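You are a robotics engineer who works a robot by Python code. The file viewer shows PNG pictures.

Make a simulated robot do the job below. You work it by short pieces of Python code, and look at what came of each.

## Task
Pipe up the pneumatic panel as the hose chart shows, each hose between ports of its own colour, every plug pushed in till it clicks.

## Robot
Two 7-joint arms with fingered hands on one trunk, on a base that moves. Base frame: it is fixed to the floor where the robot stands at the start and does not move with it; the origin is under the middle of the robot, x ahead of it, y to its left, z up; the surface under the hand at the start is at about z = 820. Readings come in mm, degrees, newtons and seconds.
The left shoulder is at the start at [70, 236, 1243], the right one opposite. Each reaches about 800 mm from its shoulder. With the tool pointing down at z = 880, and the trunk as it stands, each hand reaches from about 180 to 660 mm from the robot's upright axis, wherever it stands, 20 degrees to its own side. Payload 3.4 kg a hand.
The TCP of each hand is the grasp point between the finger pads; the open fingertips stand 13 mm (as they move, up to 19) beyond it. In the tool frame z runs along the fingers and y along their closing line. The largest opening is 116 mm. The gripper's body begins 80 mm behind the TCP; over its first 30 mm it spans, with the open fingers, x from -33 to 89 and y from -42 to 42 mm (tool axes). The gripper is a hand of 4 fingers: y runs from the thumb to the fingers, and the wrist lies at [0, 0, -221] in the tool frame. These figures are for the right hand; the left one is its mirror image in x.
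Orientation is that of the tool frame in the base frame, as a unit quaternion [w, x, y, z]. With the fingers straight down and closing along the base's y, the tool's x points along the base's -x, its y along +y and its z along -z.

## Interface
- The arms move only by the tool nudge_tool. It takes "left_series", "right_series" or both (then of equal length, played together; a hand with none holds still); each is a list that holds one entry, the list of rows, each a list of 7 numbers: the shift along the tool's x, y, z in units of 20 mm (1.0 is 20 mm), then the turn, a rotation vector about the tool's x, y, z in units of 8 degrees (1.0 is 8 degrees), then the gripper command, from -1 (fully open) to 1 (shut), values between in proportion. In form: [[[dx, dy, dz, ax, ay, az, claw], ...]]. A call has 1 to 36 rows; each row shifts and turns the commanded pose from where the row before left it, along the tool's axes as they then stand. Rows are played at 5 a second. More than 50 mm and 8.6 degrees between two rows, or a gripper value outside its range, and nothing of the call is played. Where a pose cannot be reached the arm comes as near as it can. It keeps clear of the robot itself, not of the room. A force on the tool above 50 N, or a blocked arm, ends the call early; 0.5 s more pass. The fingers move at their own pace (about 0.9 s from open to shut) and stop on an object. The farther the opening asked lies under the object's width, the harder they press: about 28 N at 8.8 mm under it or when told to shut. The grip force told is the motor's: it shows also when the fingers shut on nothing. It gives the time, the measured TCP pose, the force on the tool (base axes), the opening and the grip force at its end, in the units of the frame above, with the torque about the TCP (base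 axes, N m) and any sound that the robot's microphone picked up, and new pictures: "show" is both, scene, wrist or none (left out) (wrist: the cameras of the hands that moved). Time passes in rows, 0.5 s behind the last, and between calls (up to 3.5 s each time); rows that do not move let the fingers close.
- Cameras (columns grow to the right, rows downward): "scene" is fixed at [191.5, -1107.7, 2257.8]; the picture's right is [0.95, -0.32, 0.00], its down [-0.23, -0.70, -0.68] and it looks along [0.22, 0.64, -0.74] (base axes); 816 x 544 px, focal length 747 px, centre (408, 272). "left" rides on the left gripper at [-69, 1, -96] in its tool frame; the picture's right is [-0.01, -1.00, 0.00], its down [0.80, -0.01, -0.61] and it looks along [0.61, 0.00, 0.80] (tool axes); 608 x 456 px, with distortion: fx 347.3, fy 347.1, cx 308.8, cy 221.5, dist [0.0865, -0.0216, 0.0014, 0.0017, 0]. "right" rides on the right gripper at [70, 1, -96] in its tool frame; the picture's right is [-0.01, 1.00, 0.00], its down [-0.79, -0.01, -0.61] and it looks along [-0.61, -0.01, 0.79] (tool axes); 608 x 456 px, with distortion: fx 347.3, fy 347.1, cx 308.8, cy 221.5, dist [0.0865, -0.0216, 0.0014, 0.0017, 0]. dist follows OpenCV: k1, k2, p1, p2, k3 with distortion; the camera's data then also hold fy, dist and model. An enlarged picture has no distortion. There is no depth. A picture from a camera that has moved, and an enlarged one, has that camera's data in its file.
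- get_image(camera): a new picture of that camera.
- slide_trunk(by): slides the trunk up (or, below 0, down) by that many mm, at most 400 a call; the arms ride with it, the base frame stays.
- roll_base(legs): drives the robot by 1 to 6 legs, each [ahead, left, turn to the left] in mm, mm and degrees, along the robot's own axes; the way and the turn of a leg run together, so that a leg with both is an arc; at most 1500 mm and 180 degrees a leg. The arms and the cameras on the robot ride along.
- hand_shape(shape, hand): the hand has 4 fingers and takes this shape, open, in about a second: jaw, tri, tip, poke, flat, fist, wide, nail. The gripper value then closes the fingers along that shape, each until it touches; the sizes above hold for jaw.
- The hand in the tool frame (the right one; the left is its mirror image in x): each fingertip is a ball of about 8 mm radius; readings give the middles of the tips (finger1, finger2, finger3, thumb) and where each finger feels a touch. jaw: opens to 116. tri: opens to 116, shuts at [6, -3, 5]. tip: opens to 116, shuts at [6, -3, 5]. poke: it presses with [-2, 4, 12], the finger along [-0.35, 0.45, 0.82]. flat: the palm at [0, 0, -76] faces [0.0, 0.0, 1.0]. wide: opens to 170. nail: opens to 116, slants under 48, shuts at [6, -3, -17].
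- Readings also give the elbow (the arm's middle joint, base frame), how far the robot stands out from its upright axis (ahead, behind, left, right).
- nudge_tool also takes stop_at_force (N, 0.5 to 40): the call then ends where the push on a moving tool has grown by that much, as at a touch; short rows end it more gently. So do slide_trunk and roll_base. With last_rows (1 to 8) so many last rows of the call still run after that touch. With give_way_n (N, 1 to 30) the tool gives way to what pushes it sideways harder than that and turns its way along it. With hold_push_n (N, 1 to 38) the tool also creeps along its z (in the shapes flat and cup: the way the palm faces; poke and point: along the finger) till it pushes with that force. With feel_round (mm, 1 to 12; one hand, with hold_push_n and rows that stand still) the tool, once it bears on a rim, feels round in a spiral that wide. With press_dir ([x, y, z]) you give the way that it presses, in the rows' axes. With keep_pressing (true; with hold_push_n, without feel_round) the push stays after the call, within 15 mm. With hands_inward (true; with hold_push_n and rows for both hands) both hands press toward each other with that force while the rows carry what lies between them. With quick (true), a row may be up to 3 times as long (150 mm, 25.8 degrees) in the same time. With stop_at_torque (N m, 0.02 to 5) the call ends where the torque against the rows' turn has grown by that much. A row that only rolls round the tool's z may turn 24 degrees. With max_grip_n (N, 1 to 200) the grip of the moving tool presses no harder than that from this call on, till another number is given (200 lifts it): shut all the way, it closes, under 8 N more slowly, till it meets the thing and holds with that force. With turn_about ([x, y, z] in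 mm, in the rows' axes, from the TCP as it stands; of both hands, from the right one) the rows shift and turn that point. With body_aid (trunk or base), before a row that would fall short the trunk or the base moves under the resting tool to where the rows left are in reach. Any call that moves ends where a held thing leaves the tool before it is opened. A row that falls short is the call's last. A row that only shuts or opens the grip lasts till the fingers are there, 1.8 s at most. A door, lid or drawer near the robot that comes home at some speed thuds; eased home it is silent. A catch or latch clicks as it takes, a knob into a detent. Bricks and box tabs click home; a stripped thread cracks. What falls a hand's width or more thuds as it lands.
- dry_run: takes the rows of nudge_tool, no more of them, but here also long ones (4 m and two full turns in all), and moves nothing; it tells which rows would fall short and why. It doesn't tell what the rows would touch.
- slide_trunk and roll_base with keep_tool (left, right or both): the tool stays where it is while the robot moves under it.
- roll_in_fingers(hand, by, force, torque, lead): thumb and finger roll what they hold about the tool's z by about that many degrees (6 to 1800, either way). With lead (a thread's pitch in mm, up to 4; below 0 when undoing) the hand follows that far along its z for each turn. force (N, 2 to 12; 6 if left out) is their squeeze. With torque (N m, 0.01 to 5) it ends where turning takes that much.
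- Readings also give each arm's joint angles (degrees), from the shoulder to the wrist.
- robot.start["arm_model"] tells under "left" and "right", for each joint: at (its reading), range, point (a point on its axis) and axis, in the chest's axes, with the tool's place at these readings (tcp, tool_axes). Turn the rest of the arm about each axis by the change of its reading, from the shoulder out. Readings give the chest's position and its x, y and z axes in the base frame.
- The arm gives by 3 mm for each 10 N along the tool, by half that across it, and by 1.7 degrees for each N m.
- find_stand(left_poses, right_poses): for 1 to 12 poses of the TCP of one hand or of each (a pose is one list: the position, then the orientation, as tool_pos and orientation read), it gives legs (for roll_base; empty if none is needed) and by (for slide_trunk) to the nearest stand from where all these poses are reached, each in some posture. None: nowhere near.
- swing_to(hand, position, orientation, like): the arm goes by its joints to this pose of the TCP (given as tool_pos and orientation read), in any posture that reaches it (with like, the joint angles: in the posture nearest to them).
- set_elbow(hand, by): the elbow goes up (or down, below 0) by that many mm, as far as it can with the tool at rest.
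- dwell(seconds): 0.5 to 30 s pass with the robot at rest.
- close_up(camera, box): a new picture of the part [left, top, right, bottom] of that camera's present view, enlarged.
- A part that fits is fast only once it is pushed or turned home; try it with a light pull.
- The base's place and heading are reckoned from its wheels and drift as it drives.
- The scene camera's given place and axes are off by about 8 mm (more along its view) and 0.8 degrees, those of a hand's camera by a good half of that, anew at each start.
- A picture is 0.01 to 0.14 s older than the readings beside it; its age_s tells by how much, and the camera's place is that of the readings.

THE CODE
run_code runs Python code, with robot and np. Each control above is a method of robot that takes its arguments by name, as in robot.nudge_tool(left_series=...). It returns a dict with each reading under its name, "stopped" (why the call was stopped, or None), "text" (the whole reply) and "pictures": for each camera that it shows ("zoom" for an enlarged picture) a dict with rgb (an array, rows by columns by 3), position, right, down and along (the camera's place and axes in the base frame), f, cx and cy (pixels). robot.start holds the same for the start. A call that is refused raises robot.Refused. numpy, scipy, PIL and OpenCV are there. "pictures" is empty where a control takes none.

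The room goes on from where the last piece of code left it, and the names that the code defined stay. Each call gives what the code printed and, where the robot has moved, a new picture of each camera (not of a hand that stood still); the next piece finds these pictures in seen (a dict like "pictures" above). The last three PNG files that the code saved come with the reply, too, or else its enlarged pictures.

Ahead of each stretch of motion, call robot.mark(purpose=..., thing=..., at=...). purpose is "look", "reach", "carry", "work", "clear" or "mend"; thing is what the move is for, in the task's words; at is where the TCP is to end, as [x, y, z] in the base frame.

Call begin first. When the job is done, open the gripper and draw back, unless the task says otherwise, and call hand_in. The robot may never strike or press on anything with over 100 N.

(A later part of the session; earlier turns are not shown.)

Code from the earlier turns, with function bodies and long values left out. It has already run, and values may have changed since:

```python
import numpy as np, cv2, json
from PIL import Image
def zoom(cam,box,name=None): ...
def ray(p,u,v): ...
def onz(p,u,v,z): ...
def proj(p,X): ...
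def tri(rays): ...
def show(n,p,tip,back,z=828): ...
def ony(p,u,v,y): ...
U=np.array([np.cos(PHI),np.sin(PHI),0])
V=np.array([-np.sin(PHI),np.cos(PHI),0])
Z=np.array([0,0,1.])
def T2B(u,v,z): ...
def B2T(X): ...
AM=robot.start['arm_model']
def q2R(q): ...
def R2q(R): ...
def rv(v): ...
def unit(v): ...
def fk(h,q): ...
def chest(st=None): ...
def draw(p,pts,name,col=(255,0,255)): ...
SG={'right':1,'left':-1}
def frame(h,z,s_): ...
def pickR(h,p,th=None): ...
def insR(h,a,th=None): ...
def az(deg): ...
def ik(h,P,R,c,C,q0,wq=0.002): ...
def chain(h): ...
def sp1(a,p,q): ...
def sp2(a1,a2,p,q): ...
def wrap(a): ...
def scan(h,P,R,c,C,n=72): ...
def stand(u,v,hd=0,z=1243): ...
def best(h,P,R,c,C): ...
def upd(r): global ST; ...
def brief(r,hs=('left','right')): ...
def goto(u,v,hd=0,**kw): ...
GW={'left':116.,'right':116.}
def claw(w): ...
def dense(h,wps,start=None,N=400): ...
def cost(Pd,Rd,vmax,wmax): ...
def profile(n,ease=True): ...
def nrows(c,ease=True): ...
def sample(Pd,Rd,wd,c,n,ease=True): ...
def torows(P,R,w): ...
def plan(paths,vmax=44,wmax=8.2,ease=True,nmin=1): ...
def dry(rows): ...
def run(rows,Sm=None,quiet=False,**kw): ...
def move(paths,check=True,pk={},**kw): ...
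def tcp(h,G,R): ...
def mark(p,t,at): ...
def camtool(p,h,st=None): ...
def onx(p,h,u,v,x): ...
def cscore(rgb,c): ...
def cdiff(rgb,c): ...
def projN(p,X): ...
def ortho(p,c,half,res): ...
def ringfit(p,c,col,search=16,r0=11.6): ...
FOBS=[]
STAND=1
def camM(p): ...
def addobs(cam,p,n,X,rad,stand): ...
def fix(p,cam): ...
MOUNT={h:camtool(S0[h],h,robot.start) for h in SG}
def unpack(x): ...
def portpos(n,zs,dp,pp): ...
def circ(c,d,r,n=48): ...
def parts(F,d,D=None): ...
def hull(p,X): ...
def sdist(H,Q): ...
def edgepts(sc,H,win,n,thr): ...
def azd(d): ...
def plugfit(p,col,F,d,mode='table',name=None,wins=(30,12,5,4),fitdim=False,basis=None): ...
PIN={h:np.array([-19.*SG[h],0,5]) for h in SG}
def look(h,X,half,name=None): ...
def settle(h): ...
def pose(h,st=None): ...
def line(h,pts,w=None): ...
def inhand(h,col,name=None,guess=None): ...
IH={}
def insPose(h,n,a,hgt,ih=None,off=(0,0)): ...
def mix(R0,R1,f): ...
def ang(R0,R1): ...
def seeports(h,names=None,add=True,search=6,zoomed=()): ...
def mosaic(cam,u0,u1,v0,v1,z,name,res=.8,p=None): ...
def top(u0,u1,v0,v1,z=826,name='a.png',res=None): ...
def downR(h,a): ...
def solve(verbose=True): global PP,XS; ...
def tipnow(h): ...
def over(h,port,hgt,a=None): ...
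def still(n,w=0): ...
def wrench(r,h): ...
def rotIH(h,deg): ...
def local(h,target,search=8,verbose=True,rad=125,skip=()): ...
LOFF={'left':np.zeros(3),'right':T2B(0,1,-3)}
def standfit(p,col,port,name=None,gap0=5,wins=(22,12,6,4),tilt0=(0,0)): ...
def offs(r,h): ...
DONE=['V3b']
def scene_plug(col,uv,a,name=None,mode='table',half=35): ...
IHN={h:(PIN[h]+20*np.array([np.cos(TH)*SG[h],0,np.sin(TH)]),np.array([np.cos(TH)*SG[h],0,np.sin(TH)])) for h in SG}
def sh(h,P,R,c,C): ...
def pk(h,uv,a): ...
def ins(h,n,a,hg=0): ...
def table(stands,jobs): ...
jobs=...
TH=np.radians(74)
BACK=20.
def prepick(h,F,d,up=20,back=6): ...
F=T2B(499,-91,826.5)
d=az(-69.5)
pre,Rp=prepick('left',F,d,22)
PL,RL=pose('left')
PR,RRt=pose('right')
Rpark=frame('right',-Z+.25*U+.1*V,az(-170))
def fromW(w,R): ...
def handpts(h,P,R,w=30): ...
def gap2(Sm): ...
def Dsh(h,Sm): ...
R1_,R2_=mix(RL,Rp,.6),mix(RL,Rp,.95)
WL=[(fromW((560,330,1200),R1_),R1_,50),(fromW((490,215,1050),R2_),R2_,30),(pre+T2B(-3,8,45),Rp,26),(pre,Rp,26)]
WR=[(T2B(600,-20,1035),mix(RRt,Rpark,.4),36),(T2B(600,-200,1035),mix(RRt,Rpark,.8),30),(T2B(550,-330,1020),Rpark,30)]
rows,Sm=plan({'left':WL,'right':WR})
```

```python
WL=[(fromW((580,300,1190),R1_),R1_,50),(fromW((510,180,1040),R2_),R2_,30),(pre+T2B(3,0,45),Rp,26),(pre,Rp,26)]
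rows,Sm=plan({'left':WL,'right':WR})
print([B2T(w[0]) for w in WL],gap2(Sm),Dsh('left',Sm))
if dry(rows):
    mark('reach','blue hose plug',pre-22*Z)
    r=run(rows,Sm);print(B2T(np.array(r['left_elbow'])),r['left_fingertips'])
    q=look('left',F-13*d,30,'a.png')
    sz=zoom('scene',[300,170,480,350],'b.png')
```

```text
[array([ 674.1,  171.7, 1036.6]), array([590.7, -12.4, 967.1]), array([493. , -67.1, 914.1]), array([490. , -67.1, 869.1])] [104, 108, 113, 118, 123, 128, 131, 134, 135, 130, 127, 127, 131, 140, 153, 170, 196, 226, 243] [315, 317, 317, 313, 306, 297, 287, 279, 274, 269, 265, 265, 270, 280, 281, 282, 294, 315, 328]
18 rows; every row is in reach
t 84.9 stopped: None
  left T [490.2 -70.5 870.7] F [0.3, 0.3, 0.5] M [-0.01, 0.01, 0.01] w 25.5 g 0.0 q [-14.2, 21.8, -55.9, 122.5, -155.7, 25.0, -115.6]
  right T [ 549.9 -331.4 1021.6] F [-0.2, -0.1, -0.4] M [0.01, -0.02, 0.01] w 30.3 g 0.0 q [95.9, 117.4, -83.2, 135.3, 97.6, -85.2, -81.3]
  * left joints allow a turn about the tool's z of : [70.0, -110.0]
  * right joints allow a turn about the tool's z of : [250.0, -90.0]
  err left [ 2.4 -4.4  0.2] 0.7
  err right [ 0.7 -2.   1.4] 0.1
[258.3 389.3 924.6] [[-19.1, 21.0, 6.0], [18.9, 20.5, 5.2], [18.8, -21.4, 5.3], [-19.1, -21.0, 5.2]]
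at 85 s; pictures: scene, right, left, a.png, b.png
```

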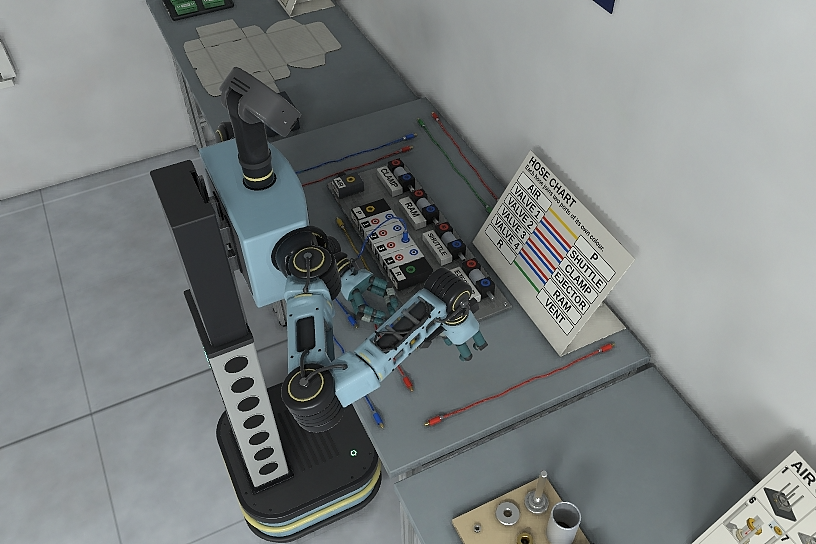

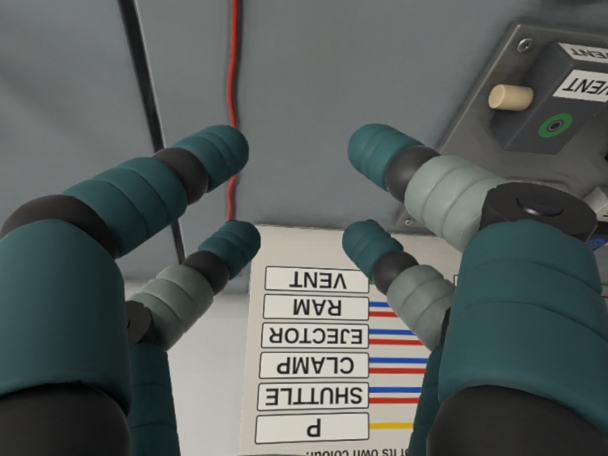

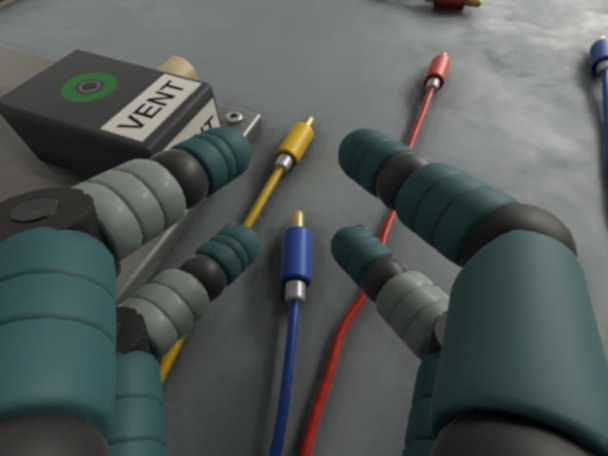

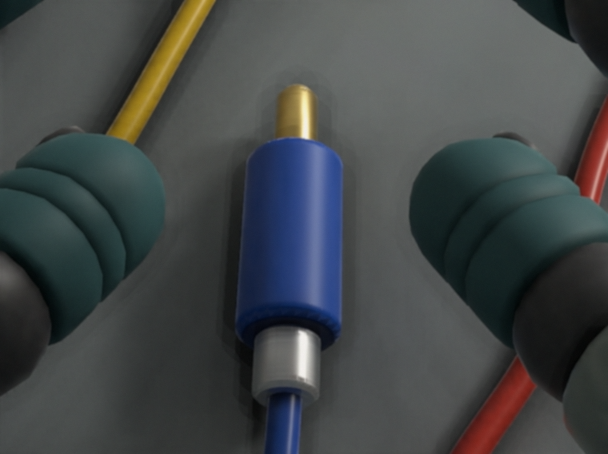

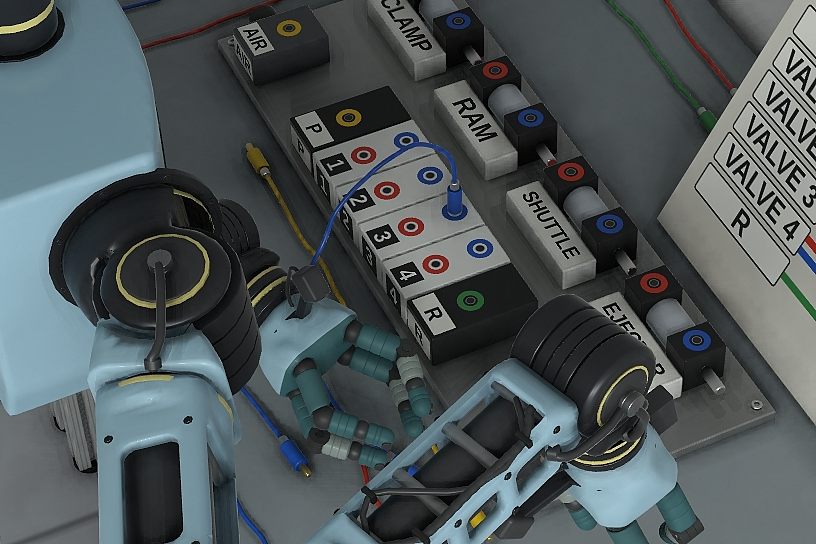

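```python
ztl=zoom('left',[170,100,430,295])
im=ztl['rgb'].copy();P,R=pose('left')
Image.fromarray(im).resize((1216,908),Image.LANCZOS).save('a.png')
for a in [(-19,20.9,5),(19,20.9,5),(19,-20.9,5),(-19,-20.9,5)]:
    X=P+R@np.array(a);d_=(X-ztl['position'])@ztl['along'];print(a,proj(ztl,X)*2,16*ztl['f']/d_)
```

```text
(-19, 20.9, 5) [326.2 246.9] 116.68661115116744
(19, 20.9, 5) [375.4 667.1] 96.76970543200638
(19, -20.9, 5) [880.5 672.1] 96.55683499404829
(-19, -20.9, 5) [935. 254.] 116.37723845122606
at 85 s; pictures: a.png
```

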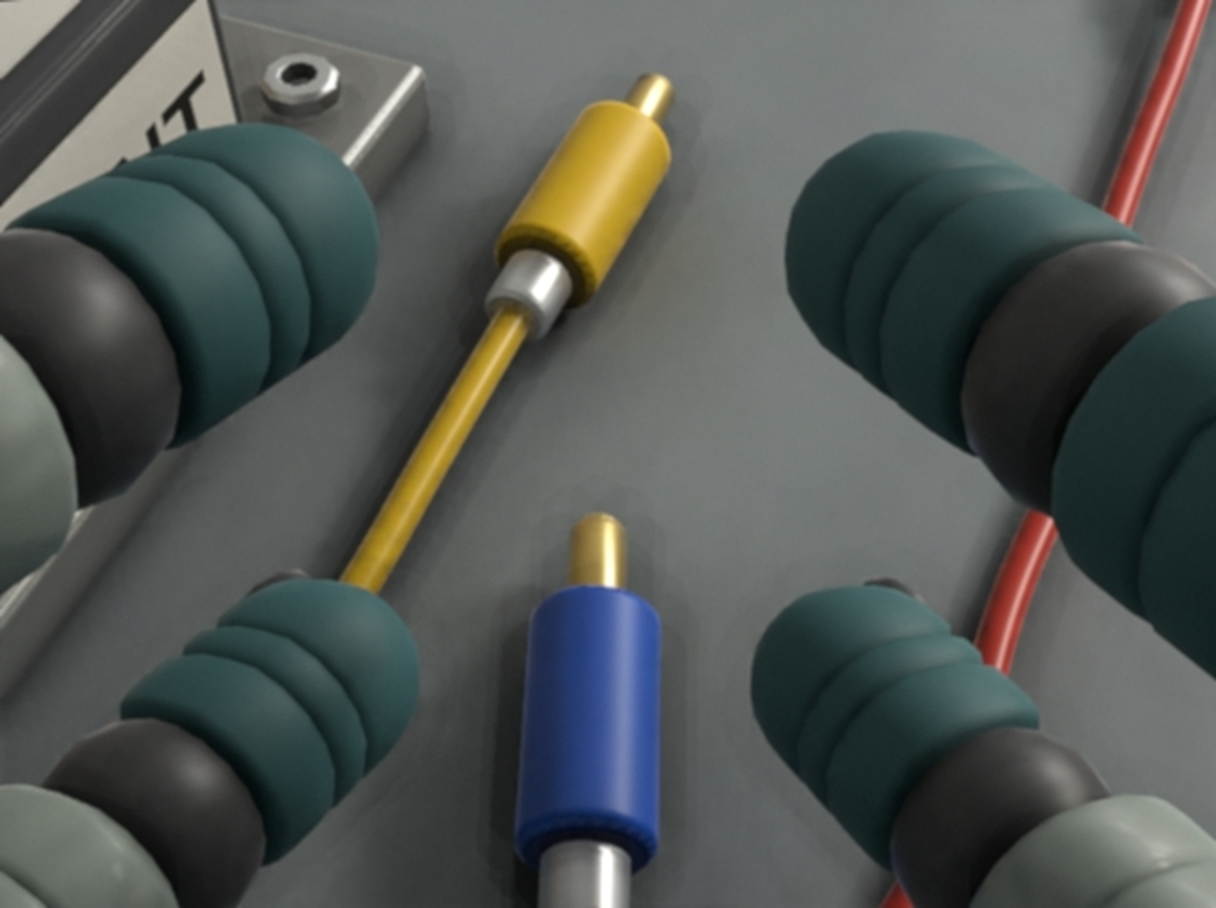

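```python
for a,uv in zip([(-19,21.3,5),(19,21.3,5),(19,-21.3,5),(-19,-21.3,5)],[(259,244),(321,679),(851,684),(905,251)]):
    FOBS.append(('left',np.array(a,float),np.array([(uv[0]/2-ztl['cx'])/ztl['f'],(uv[1]/2-ztl['cy'])/ztl['f']])))
o=seeports('left',['VENT'],search=10);o=seeports('right',['VENT'],search=10)
solve()
q=look('left',F-13*d,28)
for mode in('table','free5','free'):
    F_,d_,n=plugfit(q,'b',F,d,mode,'a.png');print(mode,B2T(F_),azd(d_),d_[2],n)
```

```text
VENT [-3.3  6.9  0. ] 11.0 72
    VENT [-1.  -2.1  0. ] 11.49 72
left [ 2.72 -0.69  3.86 -0.04  0.24  0.13]
right [1.65 2.39 0.97 0.62 0.33 0.04]
scene [-17.78   5.05  -3.59  -0.05   0.29   0.65]
z [868.91 869.24 869.06] panel [[598.43 155.21  -0.67]
 [599.23 156.47  -0.62]] rms 0.5559843874368074
[[-1.19 -0.42  0.41  0.01 -0.06 -0.03]
 [ 0.42  1.6  -0.73 -0.08  0.03  0.07]
 [-0.37  1.84  1.21  0.29  0.15  0.1 ]
 [-1.71  2.65 -1.05 -0.05 -0.12 -0.01]
 [ 0.79 -1.37 -1.02  0.06  0.01  0.04]
 [ 0.31  0.35  0.05 -0.02  0.02  0.02]]
table [500.6 -91.5 826.5] -70.18734410799543 0.0 (99, 33)
free5 [500.7 -91.6 826.4] -70.22985636787682 0.013083682691113745 (100, 33)
free [500.6 -91.5 826.5] -70.19034549019008 0.0 (99, 33)
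at 85 s; pictures: a.png
```

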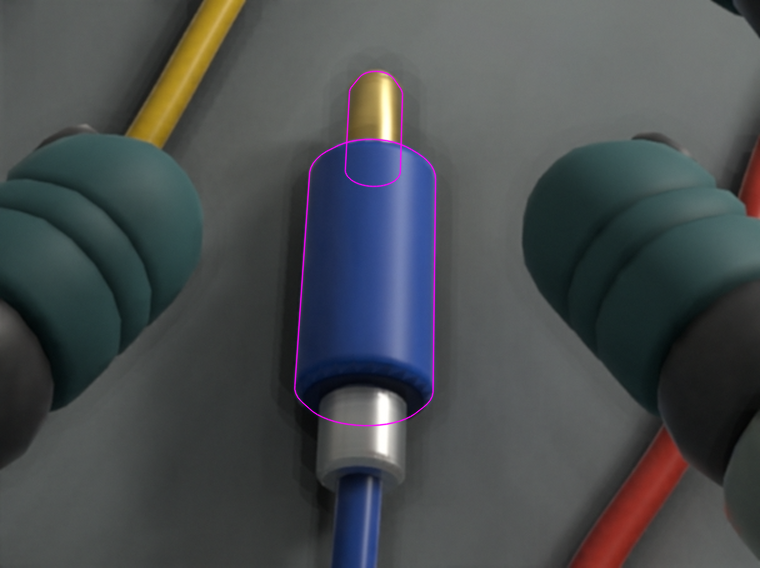

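```python
def grasp(h,F,d,col,th=None,push=5,w=20,back=None):
    back=back or BACK
    d=unit([d[0],d[1],0]);Rp=pickR(h,d,th);G=F-back*d;G[2]=F[2]+2.5
    T0=tcp(h,G,Rp)
    rows,Sm=line(h,[(T0+9*Z-2*d,Rp,w+2),(T0+3*Z,Rp,w),(T0,Rp,w)])
    r=run(rows,quiet=True)
    P,R=pose(h);e=P+R@PIN[h]-G;print('  pinch err',B2T(e),r[h+'_ft_force'])
    pd=[float(x) for x in R.T@(-Z)]
    cor=R.T@(-e*[1,1,0])/20 if np.linalg.norm(e[:2])>1.2 else np.zeros(3)
    rows={h:[[*map(float,cor),0,0,0,claw(w)]]+still(3,w)+still(2)}
    r=run(rows,hold_push_n=push,press_dir=pd,max_grip_n=12);offs(r,h)
    P,R=pose(h);print('  pinch',B2T(P+R@PIN[h]),r[h+'_fingertips'])
    t=th or TH;dt=np.array([np.cos(t)*SG[h],0,np.sin(t)])
    IH[h]=inhand(h,col,'a.png',(PIN[h]+back*dt,dt));return r
F,d=F_,d_
r=grasp('left',F,d,'b')
```

```text
pinch err [0.  0.2 0.4] [-0.1, 0.1, -0.1]
t 89.0 stopped: None
  left T [492.6 -73.5 847.1] F [-1.3, -0.8, 4.2] M [0.0, 0.06, 0.03] w 0.1 g 12.0 q [-13.2, 21.6, -55.9, 117.2, -148.3, 21.3, -121.9]
  * left_mean force : [-0.11, -0.32, 3.5]
  * left_touch : [None, [18.9, 6.6, 5.6], [18.9, -6.9, 4.8], None]
  * right_mean force : [0.09, -0.03, -0.09]
  * left joints allow a turn about the tool's z of : [70.0, -110.0]
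  touch offset 0.1 -> axis offset 0.2 (toward camera +), z 5.2, sep 11.4
  pinch [493.6 -73.6 825.8] [[-18.8, 6.4, 5.7], [18.6, 11.3, 5.8], [18.4, -11.4, 4.7], [-18.8, -4.6, 4.6]]
in hand F [13.1 -0.  24.9] theta 72.3 yaw 1.2 pinch behind 20.8 off-axis [-0.4  0.5 -0.1] (62, 32)
at 89 s; pictures: scene, left, a.png
```

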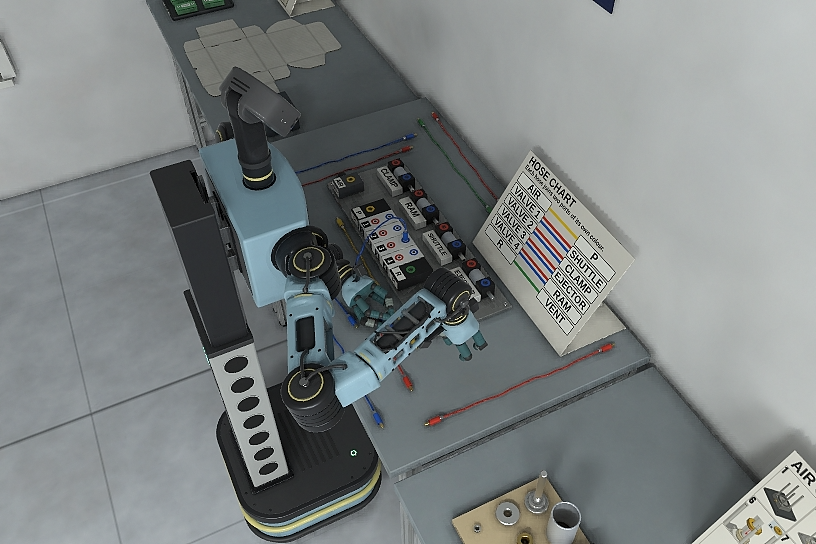

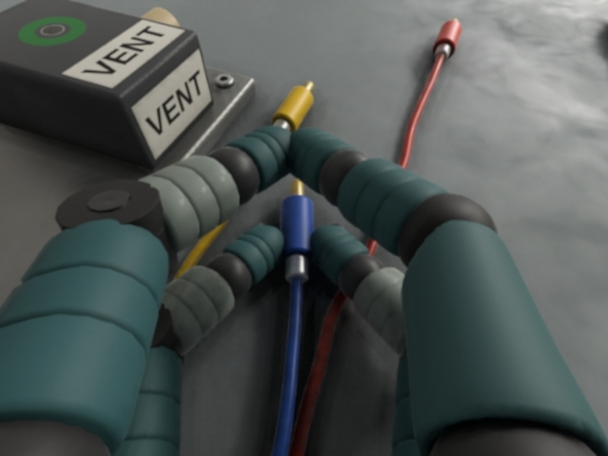

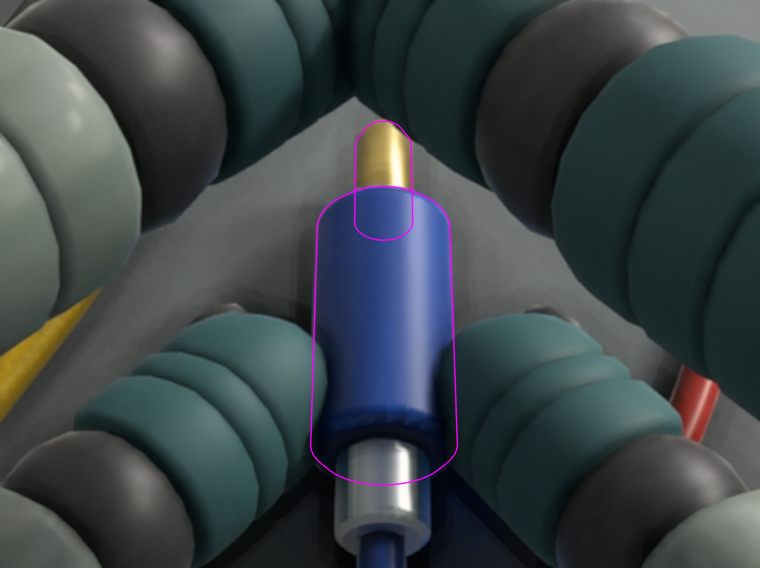

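```python
def carry_path(h,n,a,hg=35,lift=70,zmid=None,via=None,fr=(.1,.55)):
    P0,R0=pose(h);P,R=insPose(h,n,a,hg);P=P+LOFF[h]
    dxy=(P-P0)*[1,1,0];zmid=zmid or max(P[2]+25,965)
    W=[(P0+dxy*.04+lift*Z,mix(R0,R,fr[0]))]
    M=P0+dxy*.55 if via is None else T2B(*via,0);M[2]=zmid
    return W+[(M,mix(R0,R,fr[1])),(P,R)]
W=carry_path('left','EJb',-160)
for w in (W[:1],W[:2],W):
    rows,Sm=plan({'left':w},vmax=35,wmax=7.5);dry(rows)
print(Dsh('left',Sm))
```

```text
3 rows; every row is in reach
11 rows; every row is in reach
19 rows; left hand would fall short: row 18, 19 (row 18: joint 2, 7 at its end (1 is at the shoulder); short by 9.0 mm and 4.0 degrees; no clear posture reaches the last pose from here; it does with the base 100.0 mm ahead and 0.0 to the left; it does with the tool turned by [-4.0, -14.0, -3.0] degrees about the base axes; with body_aid the robot looks for a place from which the rows are in reach)
[352, 336, 310, 297, 298, 307, 322, 342, 366, 390, 414, 436, 458, 479, 499, 519, 536, 553, 565, 571]
at 89 s; pictures: scene
```

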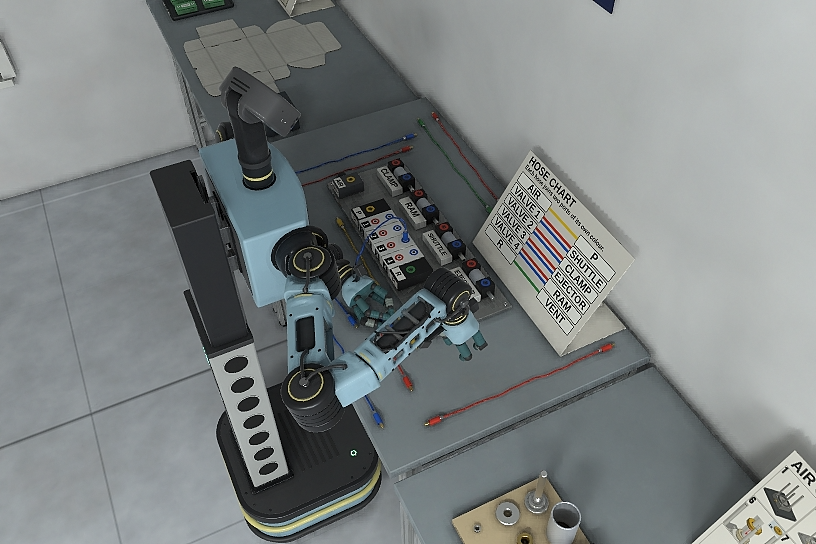

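```python
def sh(h,P,R,c,C,br=0):
    o,D=scan(h,P,R,c,C,36);sg=-SG[h]
    o=[x for x in o if (C.T@(x[2]-c))[1]*sg>140 and x[2][2]>915]
    if not o:return 'x(%d)'%D
    m=[max([x[0] for x in o if x[1][5]*s_>0] or [-1]) for s_ in(1,-1)]
    return '/'.join('%d'%v if v>0 else '-' for v in m)
jobs={'EJb%d'%a:ins('left','EJb',a,20) for a in(-160,-140,-120,-100)}
jobs.update({'R3b':pk('left',(458,-240),-90),'EJr-130':ins('left','EJr',-130)})
table([(su,sv,hd,1183) for su in(240,280) for sv in(0,-50) for hd in(0,-12)],jobs)
```

```text
EJb-160   EJb-140   EJb-120   EJb-100       R3b   EJr-130
(240, 0, 0, 1183)           1/14    x(539)    x(567)    x(592)     34/36     20/20
(240, 0, -12, 1183)        12/31     25/25     20/20     16/16     27/34     32/32
(240, -50, 0, 1183)         3/25     17/19     12/12    x(559)     33/33     27/28
(240, -50, -12, 1183)      13/33     28/33     28/28     25/25     26/26     32/32
(280, 0, 0, 1183)           9/16     10/10    x(539)    x(564)     25/37     22/22
(280, 0, -12, 1183)        19/31     25/25     21/21     18/18     26/32     33/33
(280, -50, 0, 1183)        11/26     21/21     16/16     11/11     30/30     30/30
(280, -50, -12, 1183)      21/32     34/34     29/29     26/26     24/24     30/30
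at 89 s; pictures: none, as the robot has not moved
```

```python
W=carry_path('left','EJb',-130,zmid=955)
mark('carry','blue hose plug to ejector',insPose('left','EJb',-130,-12)[0])
r=move({'left':W[:2]},pk=dict(vmax=35,wmax=7.5));offs(r,'left')
r=goto(240,-10,-12,keep_tool='left');brief(r,['left']);STAND+=1
IH['left']=inhand('left','b','a.png',IH['left'])
P,R=insPose('left','EJb',-130,38)
rows,Sm=plan({'left':[(P,R)]},vmax=35,wmax=7.5);dry(rows)
```

```text
10 rows; every row is in reach
t 91.5 stopped: None
  left T [629.4 -92.1 955.1] F [-1.1, -1.3, 0.2] M [-0.02, -0.01, 0.01] w 0.1 g 12.3 q [46.8, -5.5, -56.5, 96.2, -136.0, 95.5, -121.4]
  * left_touch : [None, [19.0, 5.5, 5.5], [18.8, -7.1, 5.4], None]
  * left joints allow a turn about the tool's z of : [60.0, -60.0]
  err left [ 1.3  0.3 -0.7] 0.5
  touch offset 0.1 -> axis offset 0.2 (toward camera +), z 5.5, sep 11.4
base at [235.5  -5.7  -0. ] -12.100000000000001 None
t 94.0 stopped: None
  left T [629.4 -92.5 955.6] F [-0.3, 0.1, 0.3] M [-0.04, 0.0, 0.02] w 0.1 g 11.9 q [35.0, 20.3, -42.8, 123.6, -131.0, 101.7, -117.5]
  * left_touch : [None, [19.9, 5.6, 4.2], [19.5, -7.7, 5.2], None]
in hand F [13.9  0.3 26.8] theta 72.3 yaw 1.4 pinch behind 22.3 off-axis [-1.7  0.3 -0.6] (63, 26)
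8 rows; every row is in reach
at 94 s; pictures: scene, right, left, a.png
```

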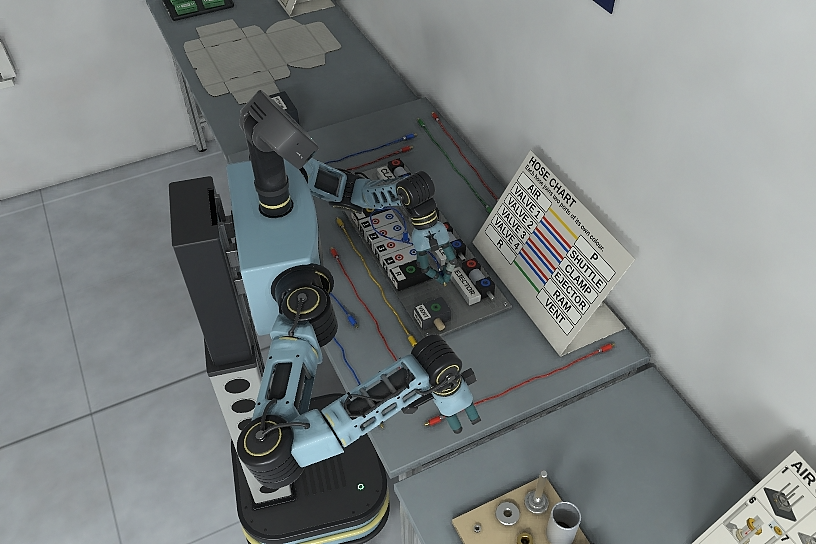

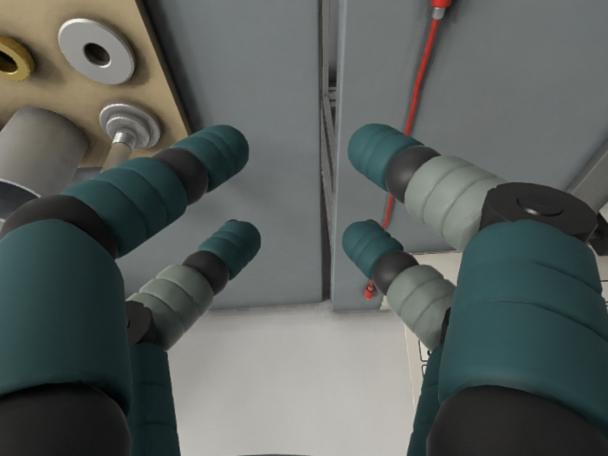

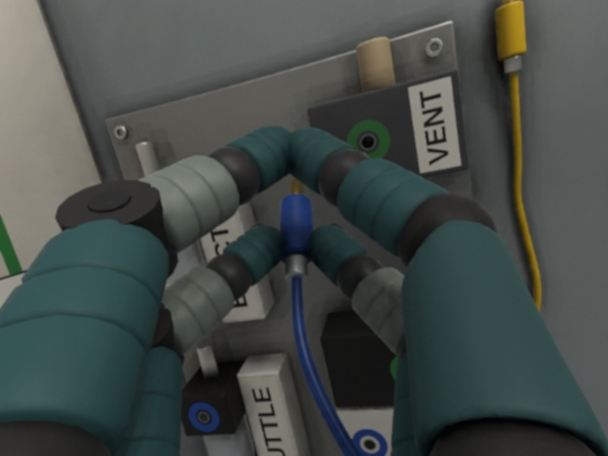

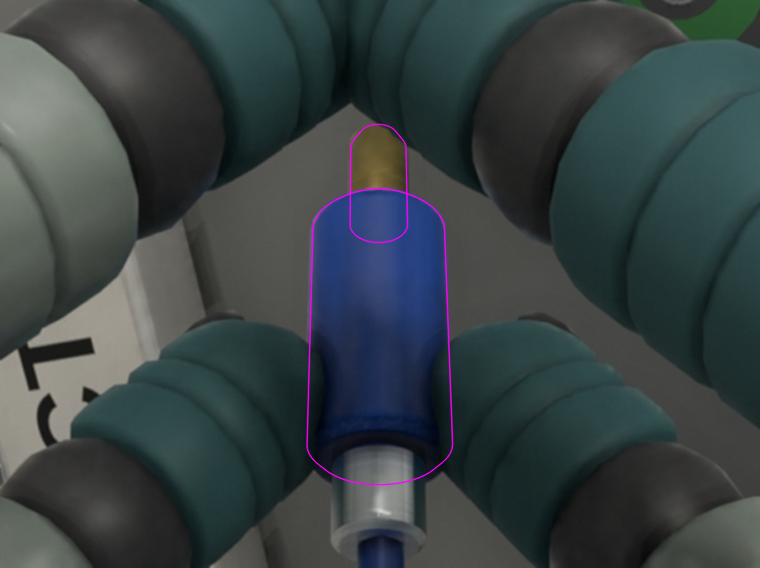

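```python
OFFS={'left':[],'right':[]};FITO={'left':[],'right':[]}
_offs=offs
def offs(r,h):
    o=_offs(r,h)
    if o is not None:OFFS[h].append(o)
    return o
def inhand2(h,col,name='a.png',guess=None):
    Ft,dt=inhand(h,col,name,guess or IH[h]);sg=SG[h]
    st=unit(np.array([sg,0,0.])-dt*dt[0]*sg);o=(Ft-PIN[h])@st;FITO[h].append(o)
    est=np.mean(FITO[h]) if not OFFS[h] else .6*np.mean(FITO[h])+.4*np.mean(OFFS[h])
    cam=MOUNT[h][0];w=unit(Ft-cam);Ft=Ft+w*(est-o)/(w@st)
    print('  axis offset: fits',np.round(FITO[h],1),'touch',np.round(OFFS[h],1),'-> %.1f'%est,'behind %.1f'%((Ft-PIN[h])@dt));IH[h]=(Ft,dt);return Ft,dt
OFFS['left']=[.2,.2,-1.5];FITO['left']=[-.4,-1.8]
r=run(rows,Sm);offs(r,'left')
inhand2('left','b')
o=seeports('left',['EJb','EJr','SHb'],search=10,add=False)
port=local('left','EJb',search=10);print('port - tip',B2T(port-tipnow('left')[0]),B2T(tipnow('left')[1])*100)
```

```text
t 96.2 stopped: None
  left T [ 737.9 -107.8  941. ] F [1.1, 0.2, 0.1] M [0.04, 0.01, 0.03] w 0.1 g 12.1 q [80.5, 2.3, -83.3, 70.7, -113.6, 104.8, -141.6]
  * left_touch : [None, [19.7, 5.5, 5.3], [18.8, -7.6, 5.3], None]
  * left joints allow a turn about the tool's z of : [30.0, -320.0]
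  err left [-0.2  1.1  0.1] 0.4
  touch offset -0.2 -> axis offset -0.6 (toward camera +), z 5.3, sep 11.4
in hand F [15.   0.3 28.6] theta 75.6 yaw 1.2 pinch behind 23.8 off-axis [-1.9  0.2 -0.5] (62, 23)
  axis offset: fits [-0.4 -1.8 -2. ] touch [ 0.2  0.2 -1.5 -0.6] -> -1.0 behind 22.9
    EJb [-0.4 -4.7  0. ] 11.67 49
  local shift [-0.9 -5.2  0.9] rot [0. 0. 0.] [('EJb', 49, 0.1, 11.61)]
port - tip [ -1.1  -6.9 -36.6] [  2.9   4.3 -99.9]
at 97 s; pictures: scene, left, a.png
```

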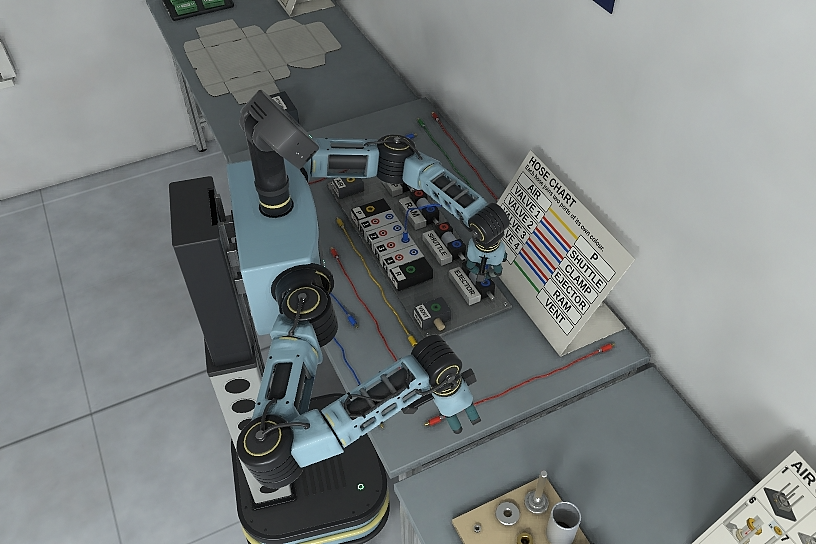

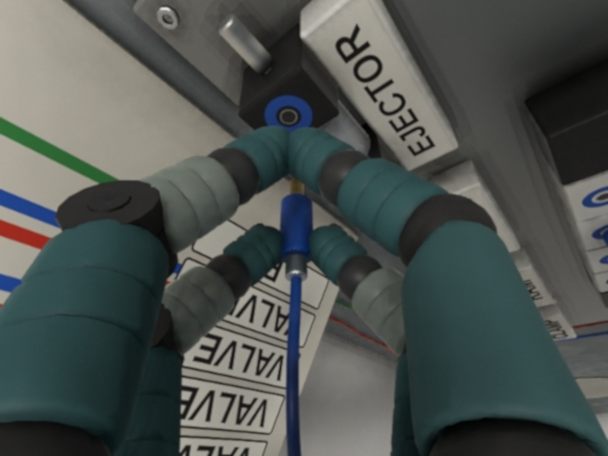

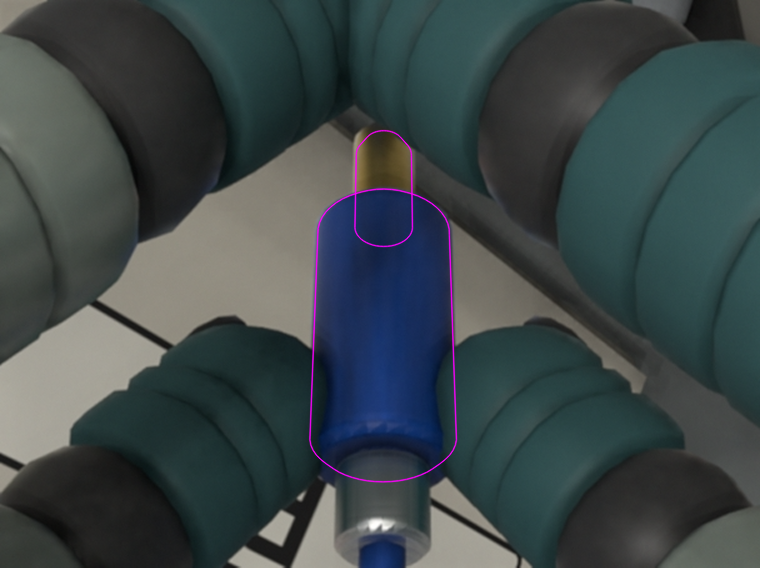

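```python
def recheck(h,col,name='a.png'):
    Ft,dt=REF[h];P,R=pose(h);q=look(h,P+R@(Ft-7*dt),27);y=R[:,1]
    F,d,n=plugfit(q,col,P+R@Ft,R@dt,'hand',name,wins=(12,6,4),basis=([R@dt,y],[y]))
    F2,d2=R.T@(F-P),R.T@d
    print('  recheck: axial %.1f lateral %.1f yaw %.1f'%((F2-Ft)@dt,(F2-Ft)[1],np.degrees(d2[1]-dt[1])),n);IH[h]=(F2,d2)
def setref(h,th):
    """after a grasp on the table: blend fitted pitch with the known one, keep the front face's bearing"""
    Ft,dt=IH[h];sg=SG[h];t=(np.arctan2(dt[2],dt[0]*sg)+th)/2
    d2=unit([np.cos(t)*sg,dt[1],np.sin(t)]);st=unit(np.array([sg,0,0.])-d2*d2[0]*sg)
    st0=unit(np.array([sg,0,0.])-dt*dt[0]*sg);o=(Ft-PIN[h])@st0
    est=o if not OFFS[h] else .5*o+.5*np.mean(OFFS[h])
    w=unit(Ft-MOUNT[h][0]);F2=Ft+w*(est-(Ft-PIN[h])@st)/(w@st)
    REF[h]=IH[h]=(F2,d2);print('  ref',F2,'theta %.1f offset %.1f behind %.1f'%(np.degrees(t),est,(F2-PIN[h])@d2))
REF={}
t=np.radians(72.3);IH['left']=(np.array([13.1,0,24.9]),unit([-np.cos(t),.021,np.sin(t)]));setref('left',TH)
recheck('left','b')
print('port - tip',B2T(port-tipnow('left')[0]))
P,R=over('left',port,3)
r=move({'left':[(P,R)]},check=False,pk=dict(vmax=14))
recheck('left','b','b.png');print('port - tip',B2T(port-tipnow('left')[0]))
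```

```text
ref [13.3  0.  25.2] theta 73.2 offset -0.4 behind 21.0
  recheck: axial 0.7 lateral 0.2 yaw 0.7 (51, 18)
port - tip [  0.2  -5.2 -37.8]
t 98.3 stopped: None
  left T [ 738.7 -114.9  907.4] F [-0.6, 0.4, -0.5] M [0.04, 0.0, 0.0] w 0.1 g 12.1 q [79.8, 0.2, -88.8, 66.4, -112.1, 99.2, -141.6]
  * left_touch : [None, [18.4, 5.6, 5.0], [18.8, -7.8, 5.4], None]
  * left joints allow a turn about the tool's z of : [30.0, -330.0]
  err left [ 0.2 -1.3 -0.7] 0.6
  recheck: axial 0.7 lateral 0.6 yaw 3.0 (50, 9)
port - tip [-0.9  1.7 -2.6]
at 100 s; pictures: scene, left, a.png, b.png
```

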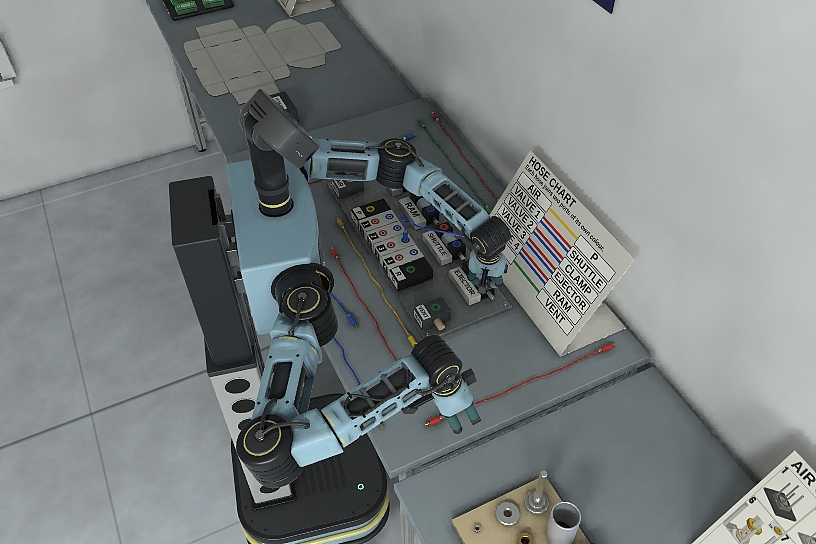

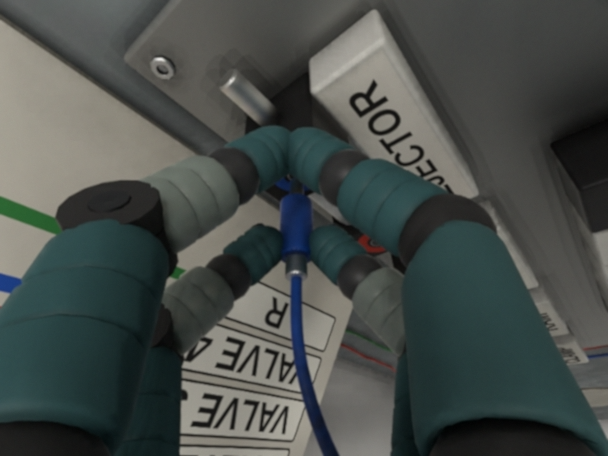

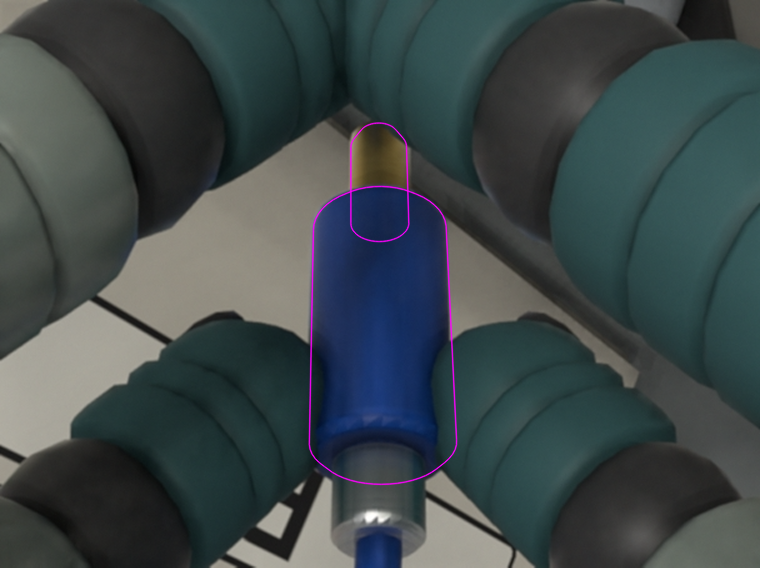

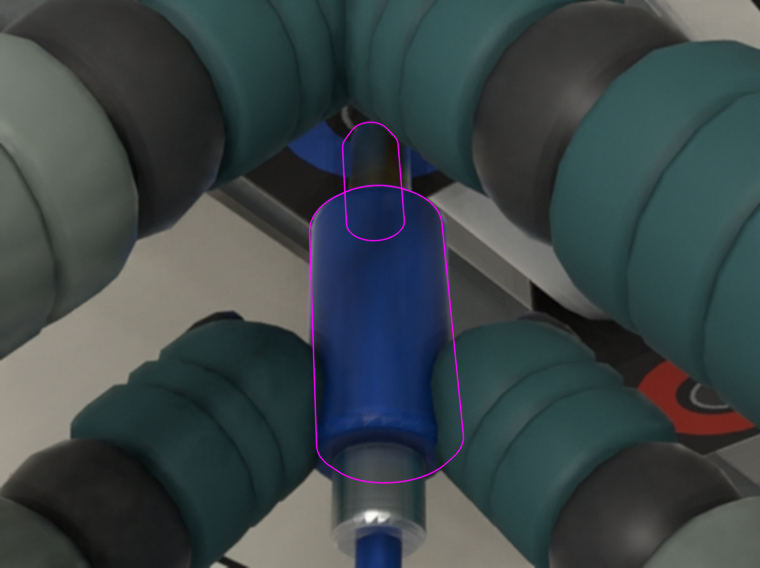

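```python
IH['left']=(REF['left'][0]+.5*REF['left'][1],REF['left'][1])
def feed(h,port,n):
    mark('work','hose plug into port '+n,over(h,port,-12)[0])
    P0,R0=pose(h);h0=(tipnow(h)[0]-port)[2];print('  start: port - tip',B2T(port-tipnow(h)[0]))
    ks=[k for k in(3,1,-1,-3,-5,-6.5,-7.5) if k<h0-.7]
    rows,Sm=line(h,[(*over(h,port,k),0) for k in ks])
    r=run(rows,stop_at_force=5,max_grip_n=20);offs(r,h)
    e=tipnow(h)[0]-port;print('  tip - port',B2T(e));return r,e[2]
def press(h,port,F=15,n=8,grip=23):
    P,R=pose(h);pd=[float(x) for x in R.T@(-Z)]
    r=run({h:still(n)},hold_push_n=F,press_dir=pd,max_grip_n=grip);offs(r,h)
    print('  tip - port',B2T(tipnow(h)[0]-port));return r
def pull(h,port,name='b.png'):
    P,R=pose(h);pd=[float(x) for x in R.T@(Z)]
    r=run({h:still(6)},hold_push_n=4,press_dir=pd,max_grip_n=18,quiet=True)
    e=tipnow(h)[0]-port;print('  pull:',r[h+'_mean force'],r[h+'_ft_force'],r.get('heard'),'tip - port',B2T(e));look(h,port+15*Z,26,name);return r
r,dep=feed('left',port,'EJb')
q=look('left',port+15*Z,26,'a.png')
```

```text
start: port - tip [ 0.   0.9 -2.8]
t 101.0 stopped: None
  left T [ 737.4 -113.3  898.3] F [0.5, -0.7, 4.5] M [0.05, -0.05, -0.02] w 0.1 g 20.3 q [78.9, 1.7, -89.1, 68.5, -112.8, 97.5, -140.5]
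  * left_touch : [None, [18.9, 5.8, 5.4], [18.8, -5.7, 5.2], None]
  * left joints allow a turn about the tool's z of : [30.0, -330.0]
  touch offset 0.1 -> axis offset 0.3 (toward camera +), z 5.3, sep 10.9
  tip - port [ 0.8 -0.4 -6.9]
at 101 s; pictures: scene, left, a.png
```

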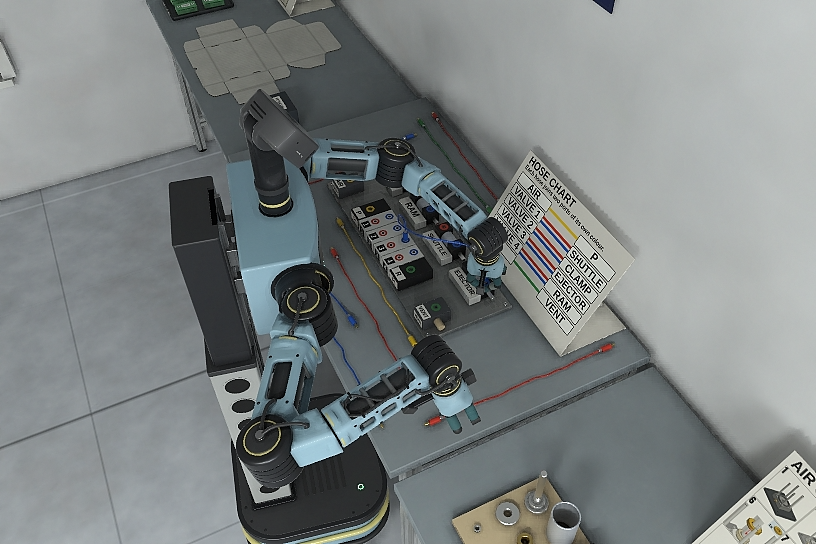

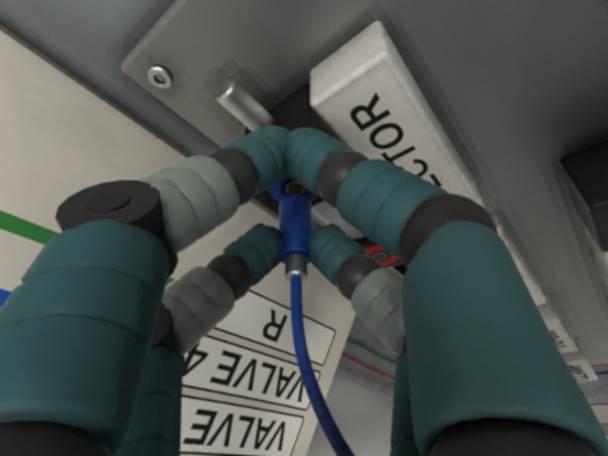

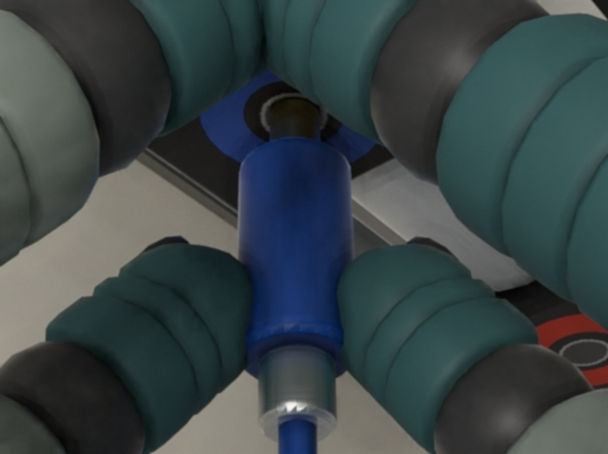

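```python
r=press('left',port)
if r.get('heard'): r=pull('left',port)
else: q=look('left',port+15*Z,26,'a.png')
```

```text
t 103.2 stopped: None
  left T [ 739.3 -114.1  891.9] F [1.6, -0.2, 9.3] M [0.14, -0.13, 0.01] w 0.1 g 22.3 q [78.3, 1.3, -89.8, 67.7, -113.4, 96.7, -140.5]
  * left_mean force : [0.58, -0.13, 8.8]
  * left_touch : [None, [19.5, 5.4, 3.6], [18.7, -7.8, 4.7], None]
  * right_mean force : [0.04, 0.09, 0.01]
  * left joints allow a turn about the tool's z of : [30.0, -330.0]
  touch offset -0.1 -> axis offset -0.3 (toward camera +), z 4.2, sep 10.9
  tip - port [ -0.3  -1.  -12.8]
at 103 s; pictures: scene, left, a.png
```

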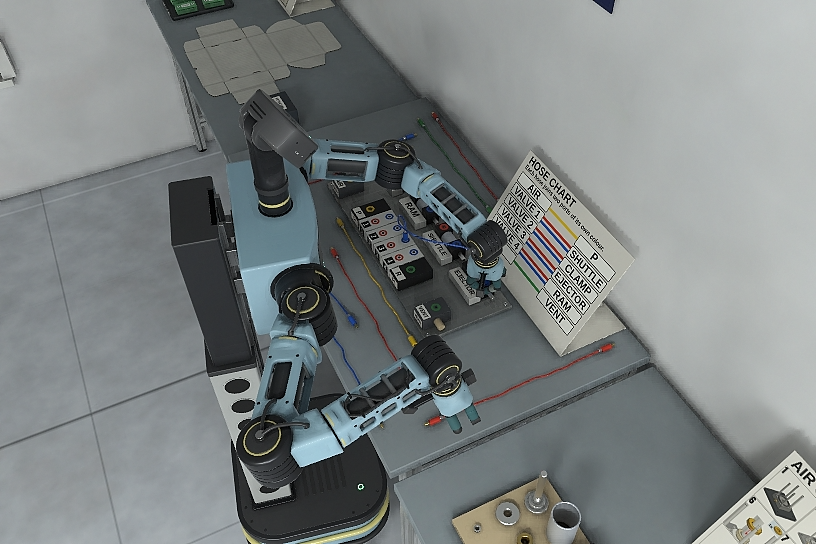

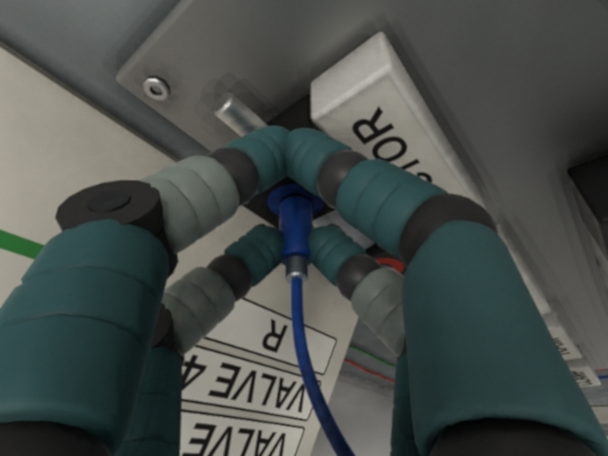

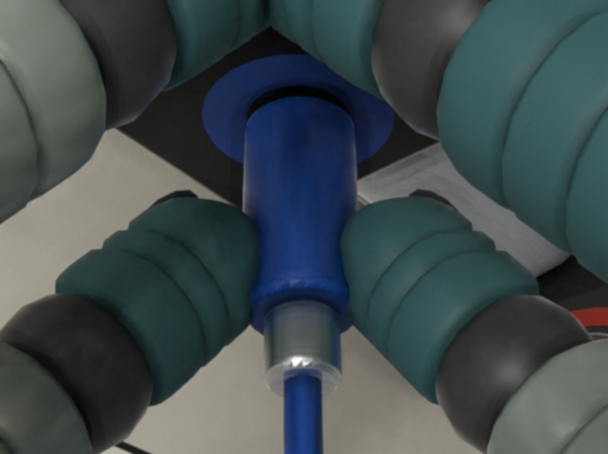

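```python
r=press('left',port,16,9)
q=look('left',port+15*Z,26,'a.png')
```

```text
t 105.1 stopped: None
  left T [ 737.7 -113.9  889.9] F [2.2, 0.1, 15.3] M [0.25, -0.17, -0.09] w 0.1 g 22.5 q [78.2, 1.1, -90.1, 67.5, -113.6, 96.4, -140.5]
  * left_mean force : [2.16, 0.36, 12.94]
  * left_touch : [None, [19.5, 6.0, 4.2], [18.6, -6.4, 3.9], None]
  * right_mean force : [-0.14, 0.08, 0.22]
  * left joints allow a turn about the tool's z of : [30.0, -330.0]
  * heard : snap
  touch offset -0.1 -> axis offset -0.1 (toward camera +), z 4.0, sep 10.9
  tip - port [ -0.7  -0.7 -15.7]
at 105 s; pictures: scene, a.png
```

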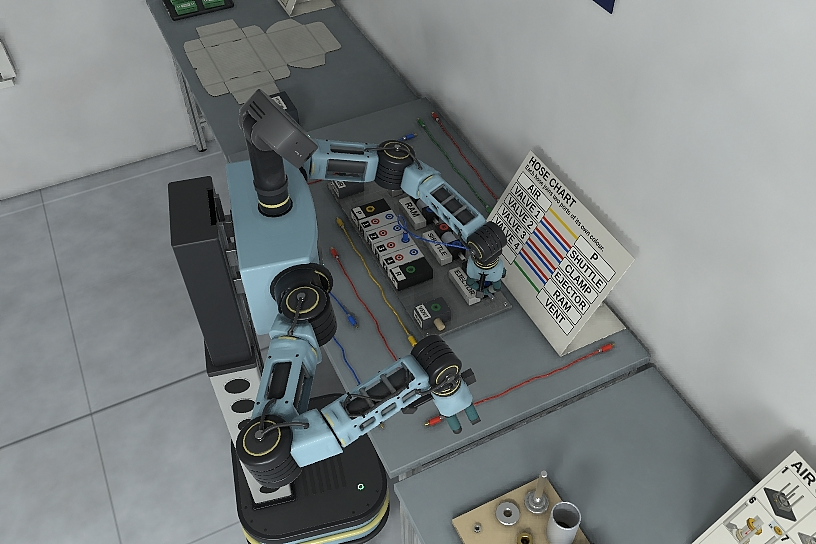

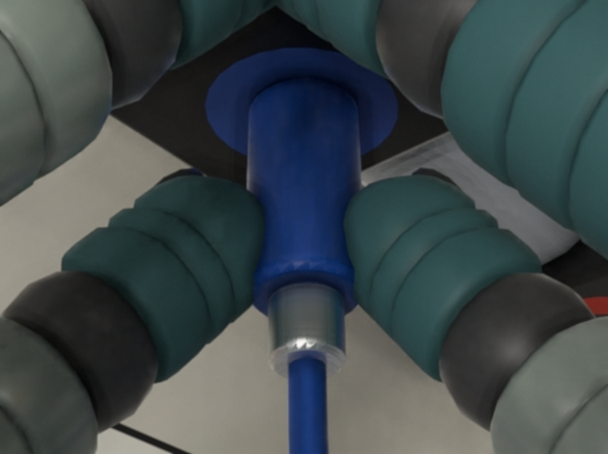

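```python
r=pull('left',port)
DONE.append('EJb')
def release(h,out=40,up=85,w=34,extra=None):
    P,R=pose(h);a=unit(R[:,0]*SG[h]*[1,1,0])
    mark('clear','hose plug',P+out*a+up*Z)
    pts=[(P,R,24),(P+6*a+8*Z,R,w)]+[(P+out*f*a+up*g*Z,R,w) for f,g in((.5,.35),(.8,.7),(1,1))]
    rows,Sm=line(h,pts);return run(rows)
r=release('left',45,90)
sz=zoom('scene',[340,170,520,350],'a.png')
```

```text
pull: [0.6, 0.18, -1.21] [0.2, 0.3, -4.8] None tip - port [-0.4 -1.7 -9.6]
t 109.6 stopped: None
  left T [ 710.9 -147.8  983.5] F [-0.4, -0.4, 0.4] M [0.02, 0.01, 0.01] w 33.3 g 0.0 q [89.7, -4.0, -88.0, 67.9, -102.4, 103.6, -136.9]
  * left joints allow a turn about the tool's z of : [30.0, -310.0]
at 110 s; pictures: scene, left, b.png, a.png
```

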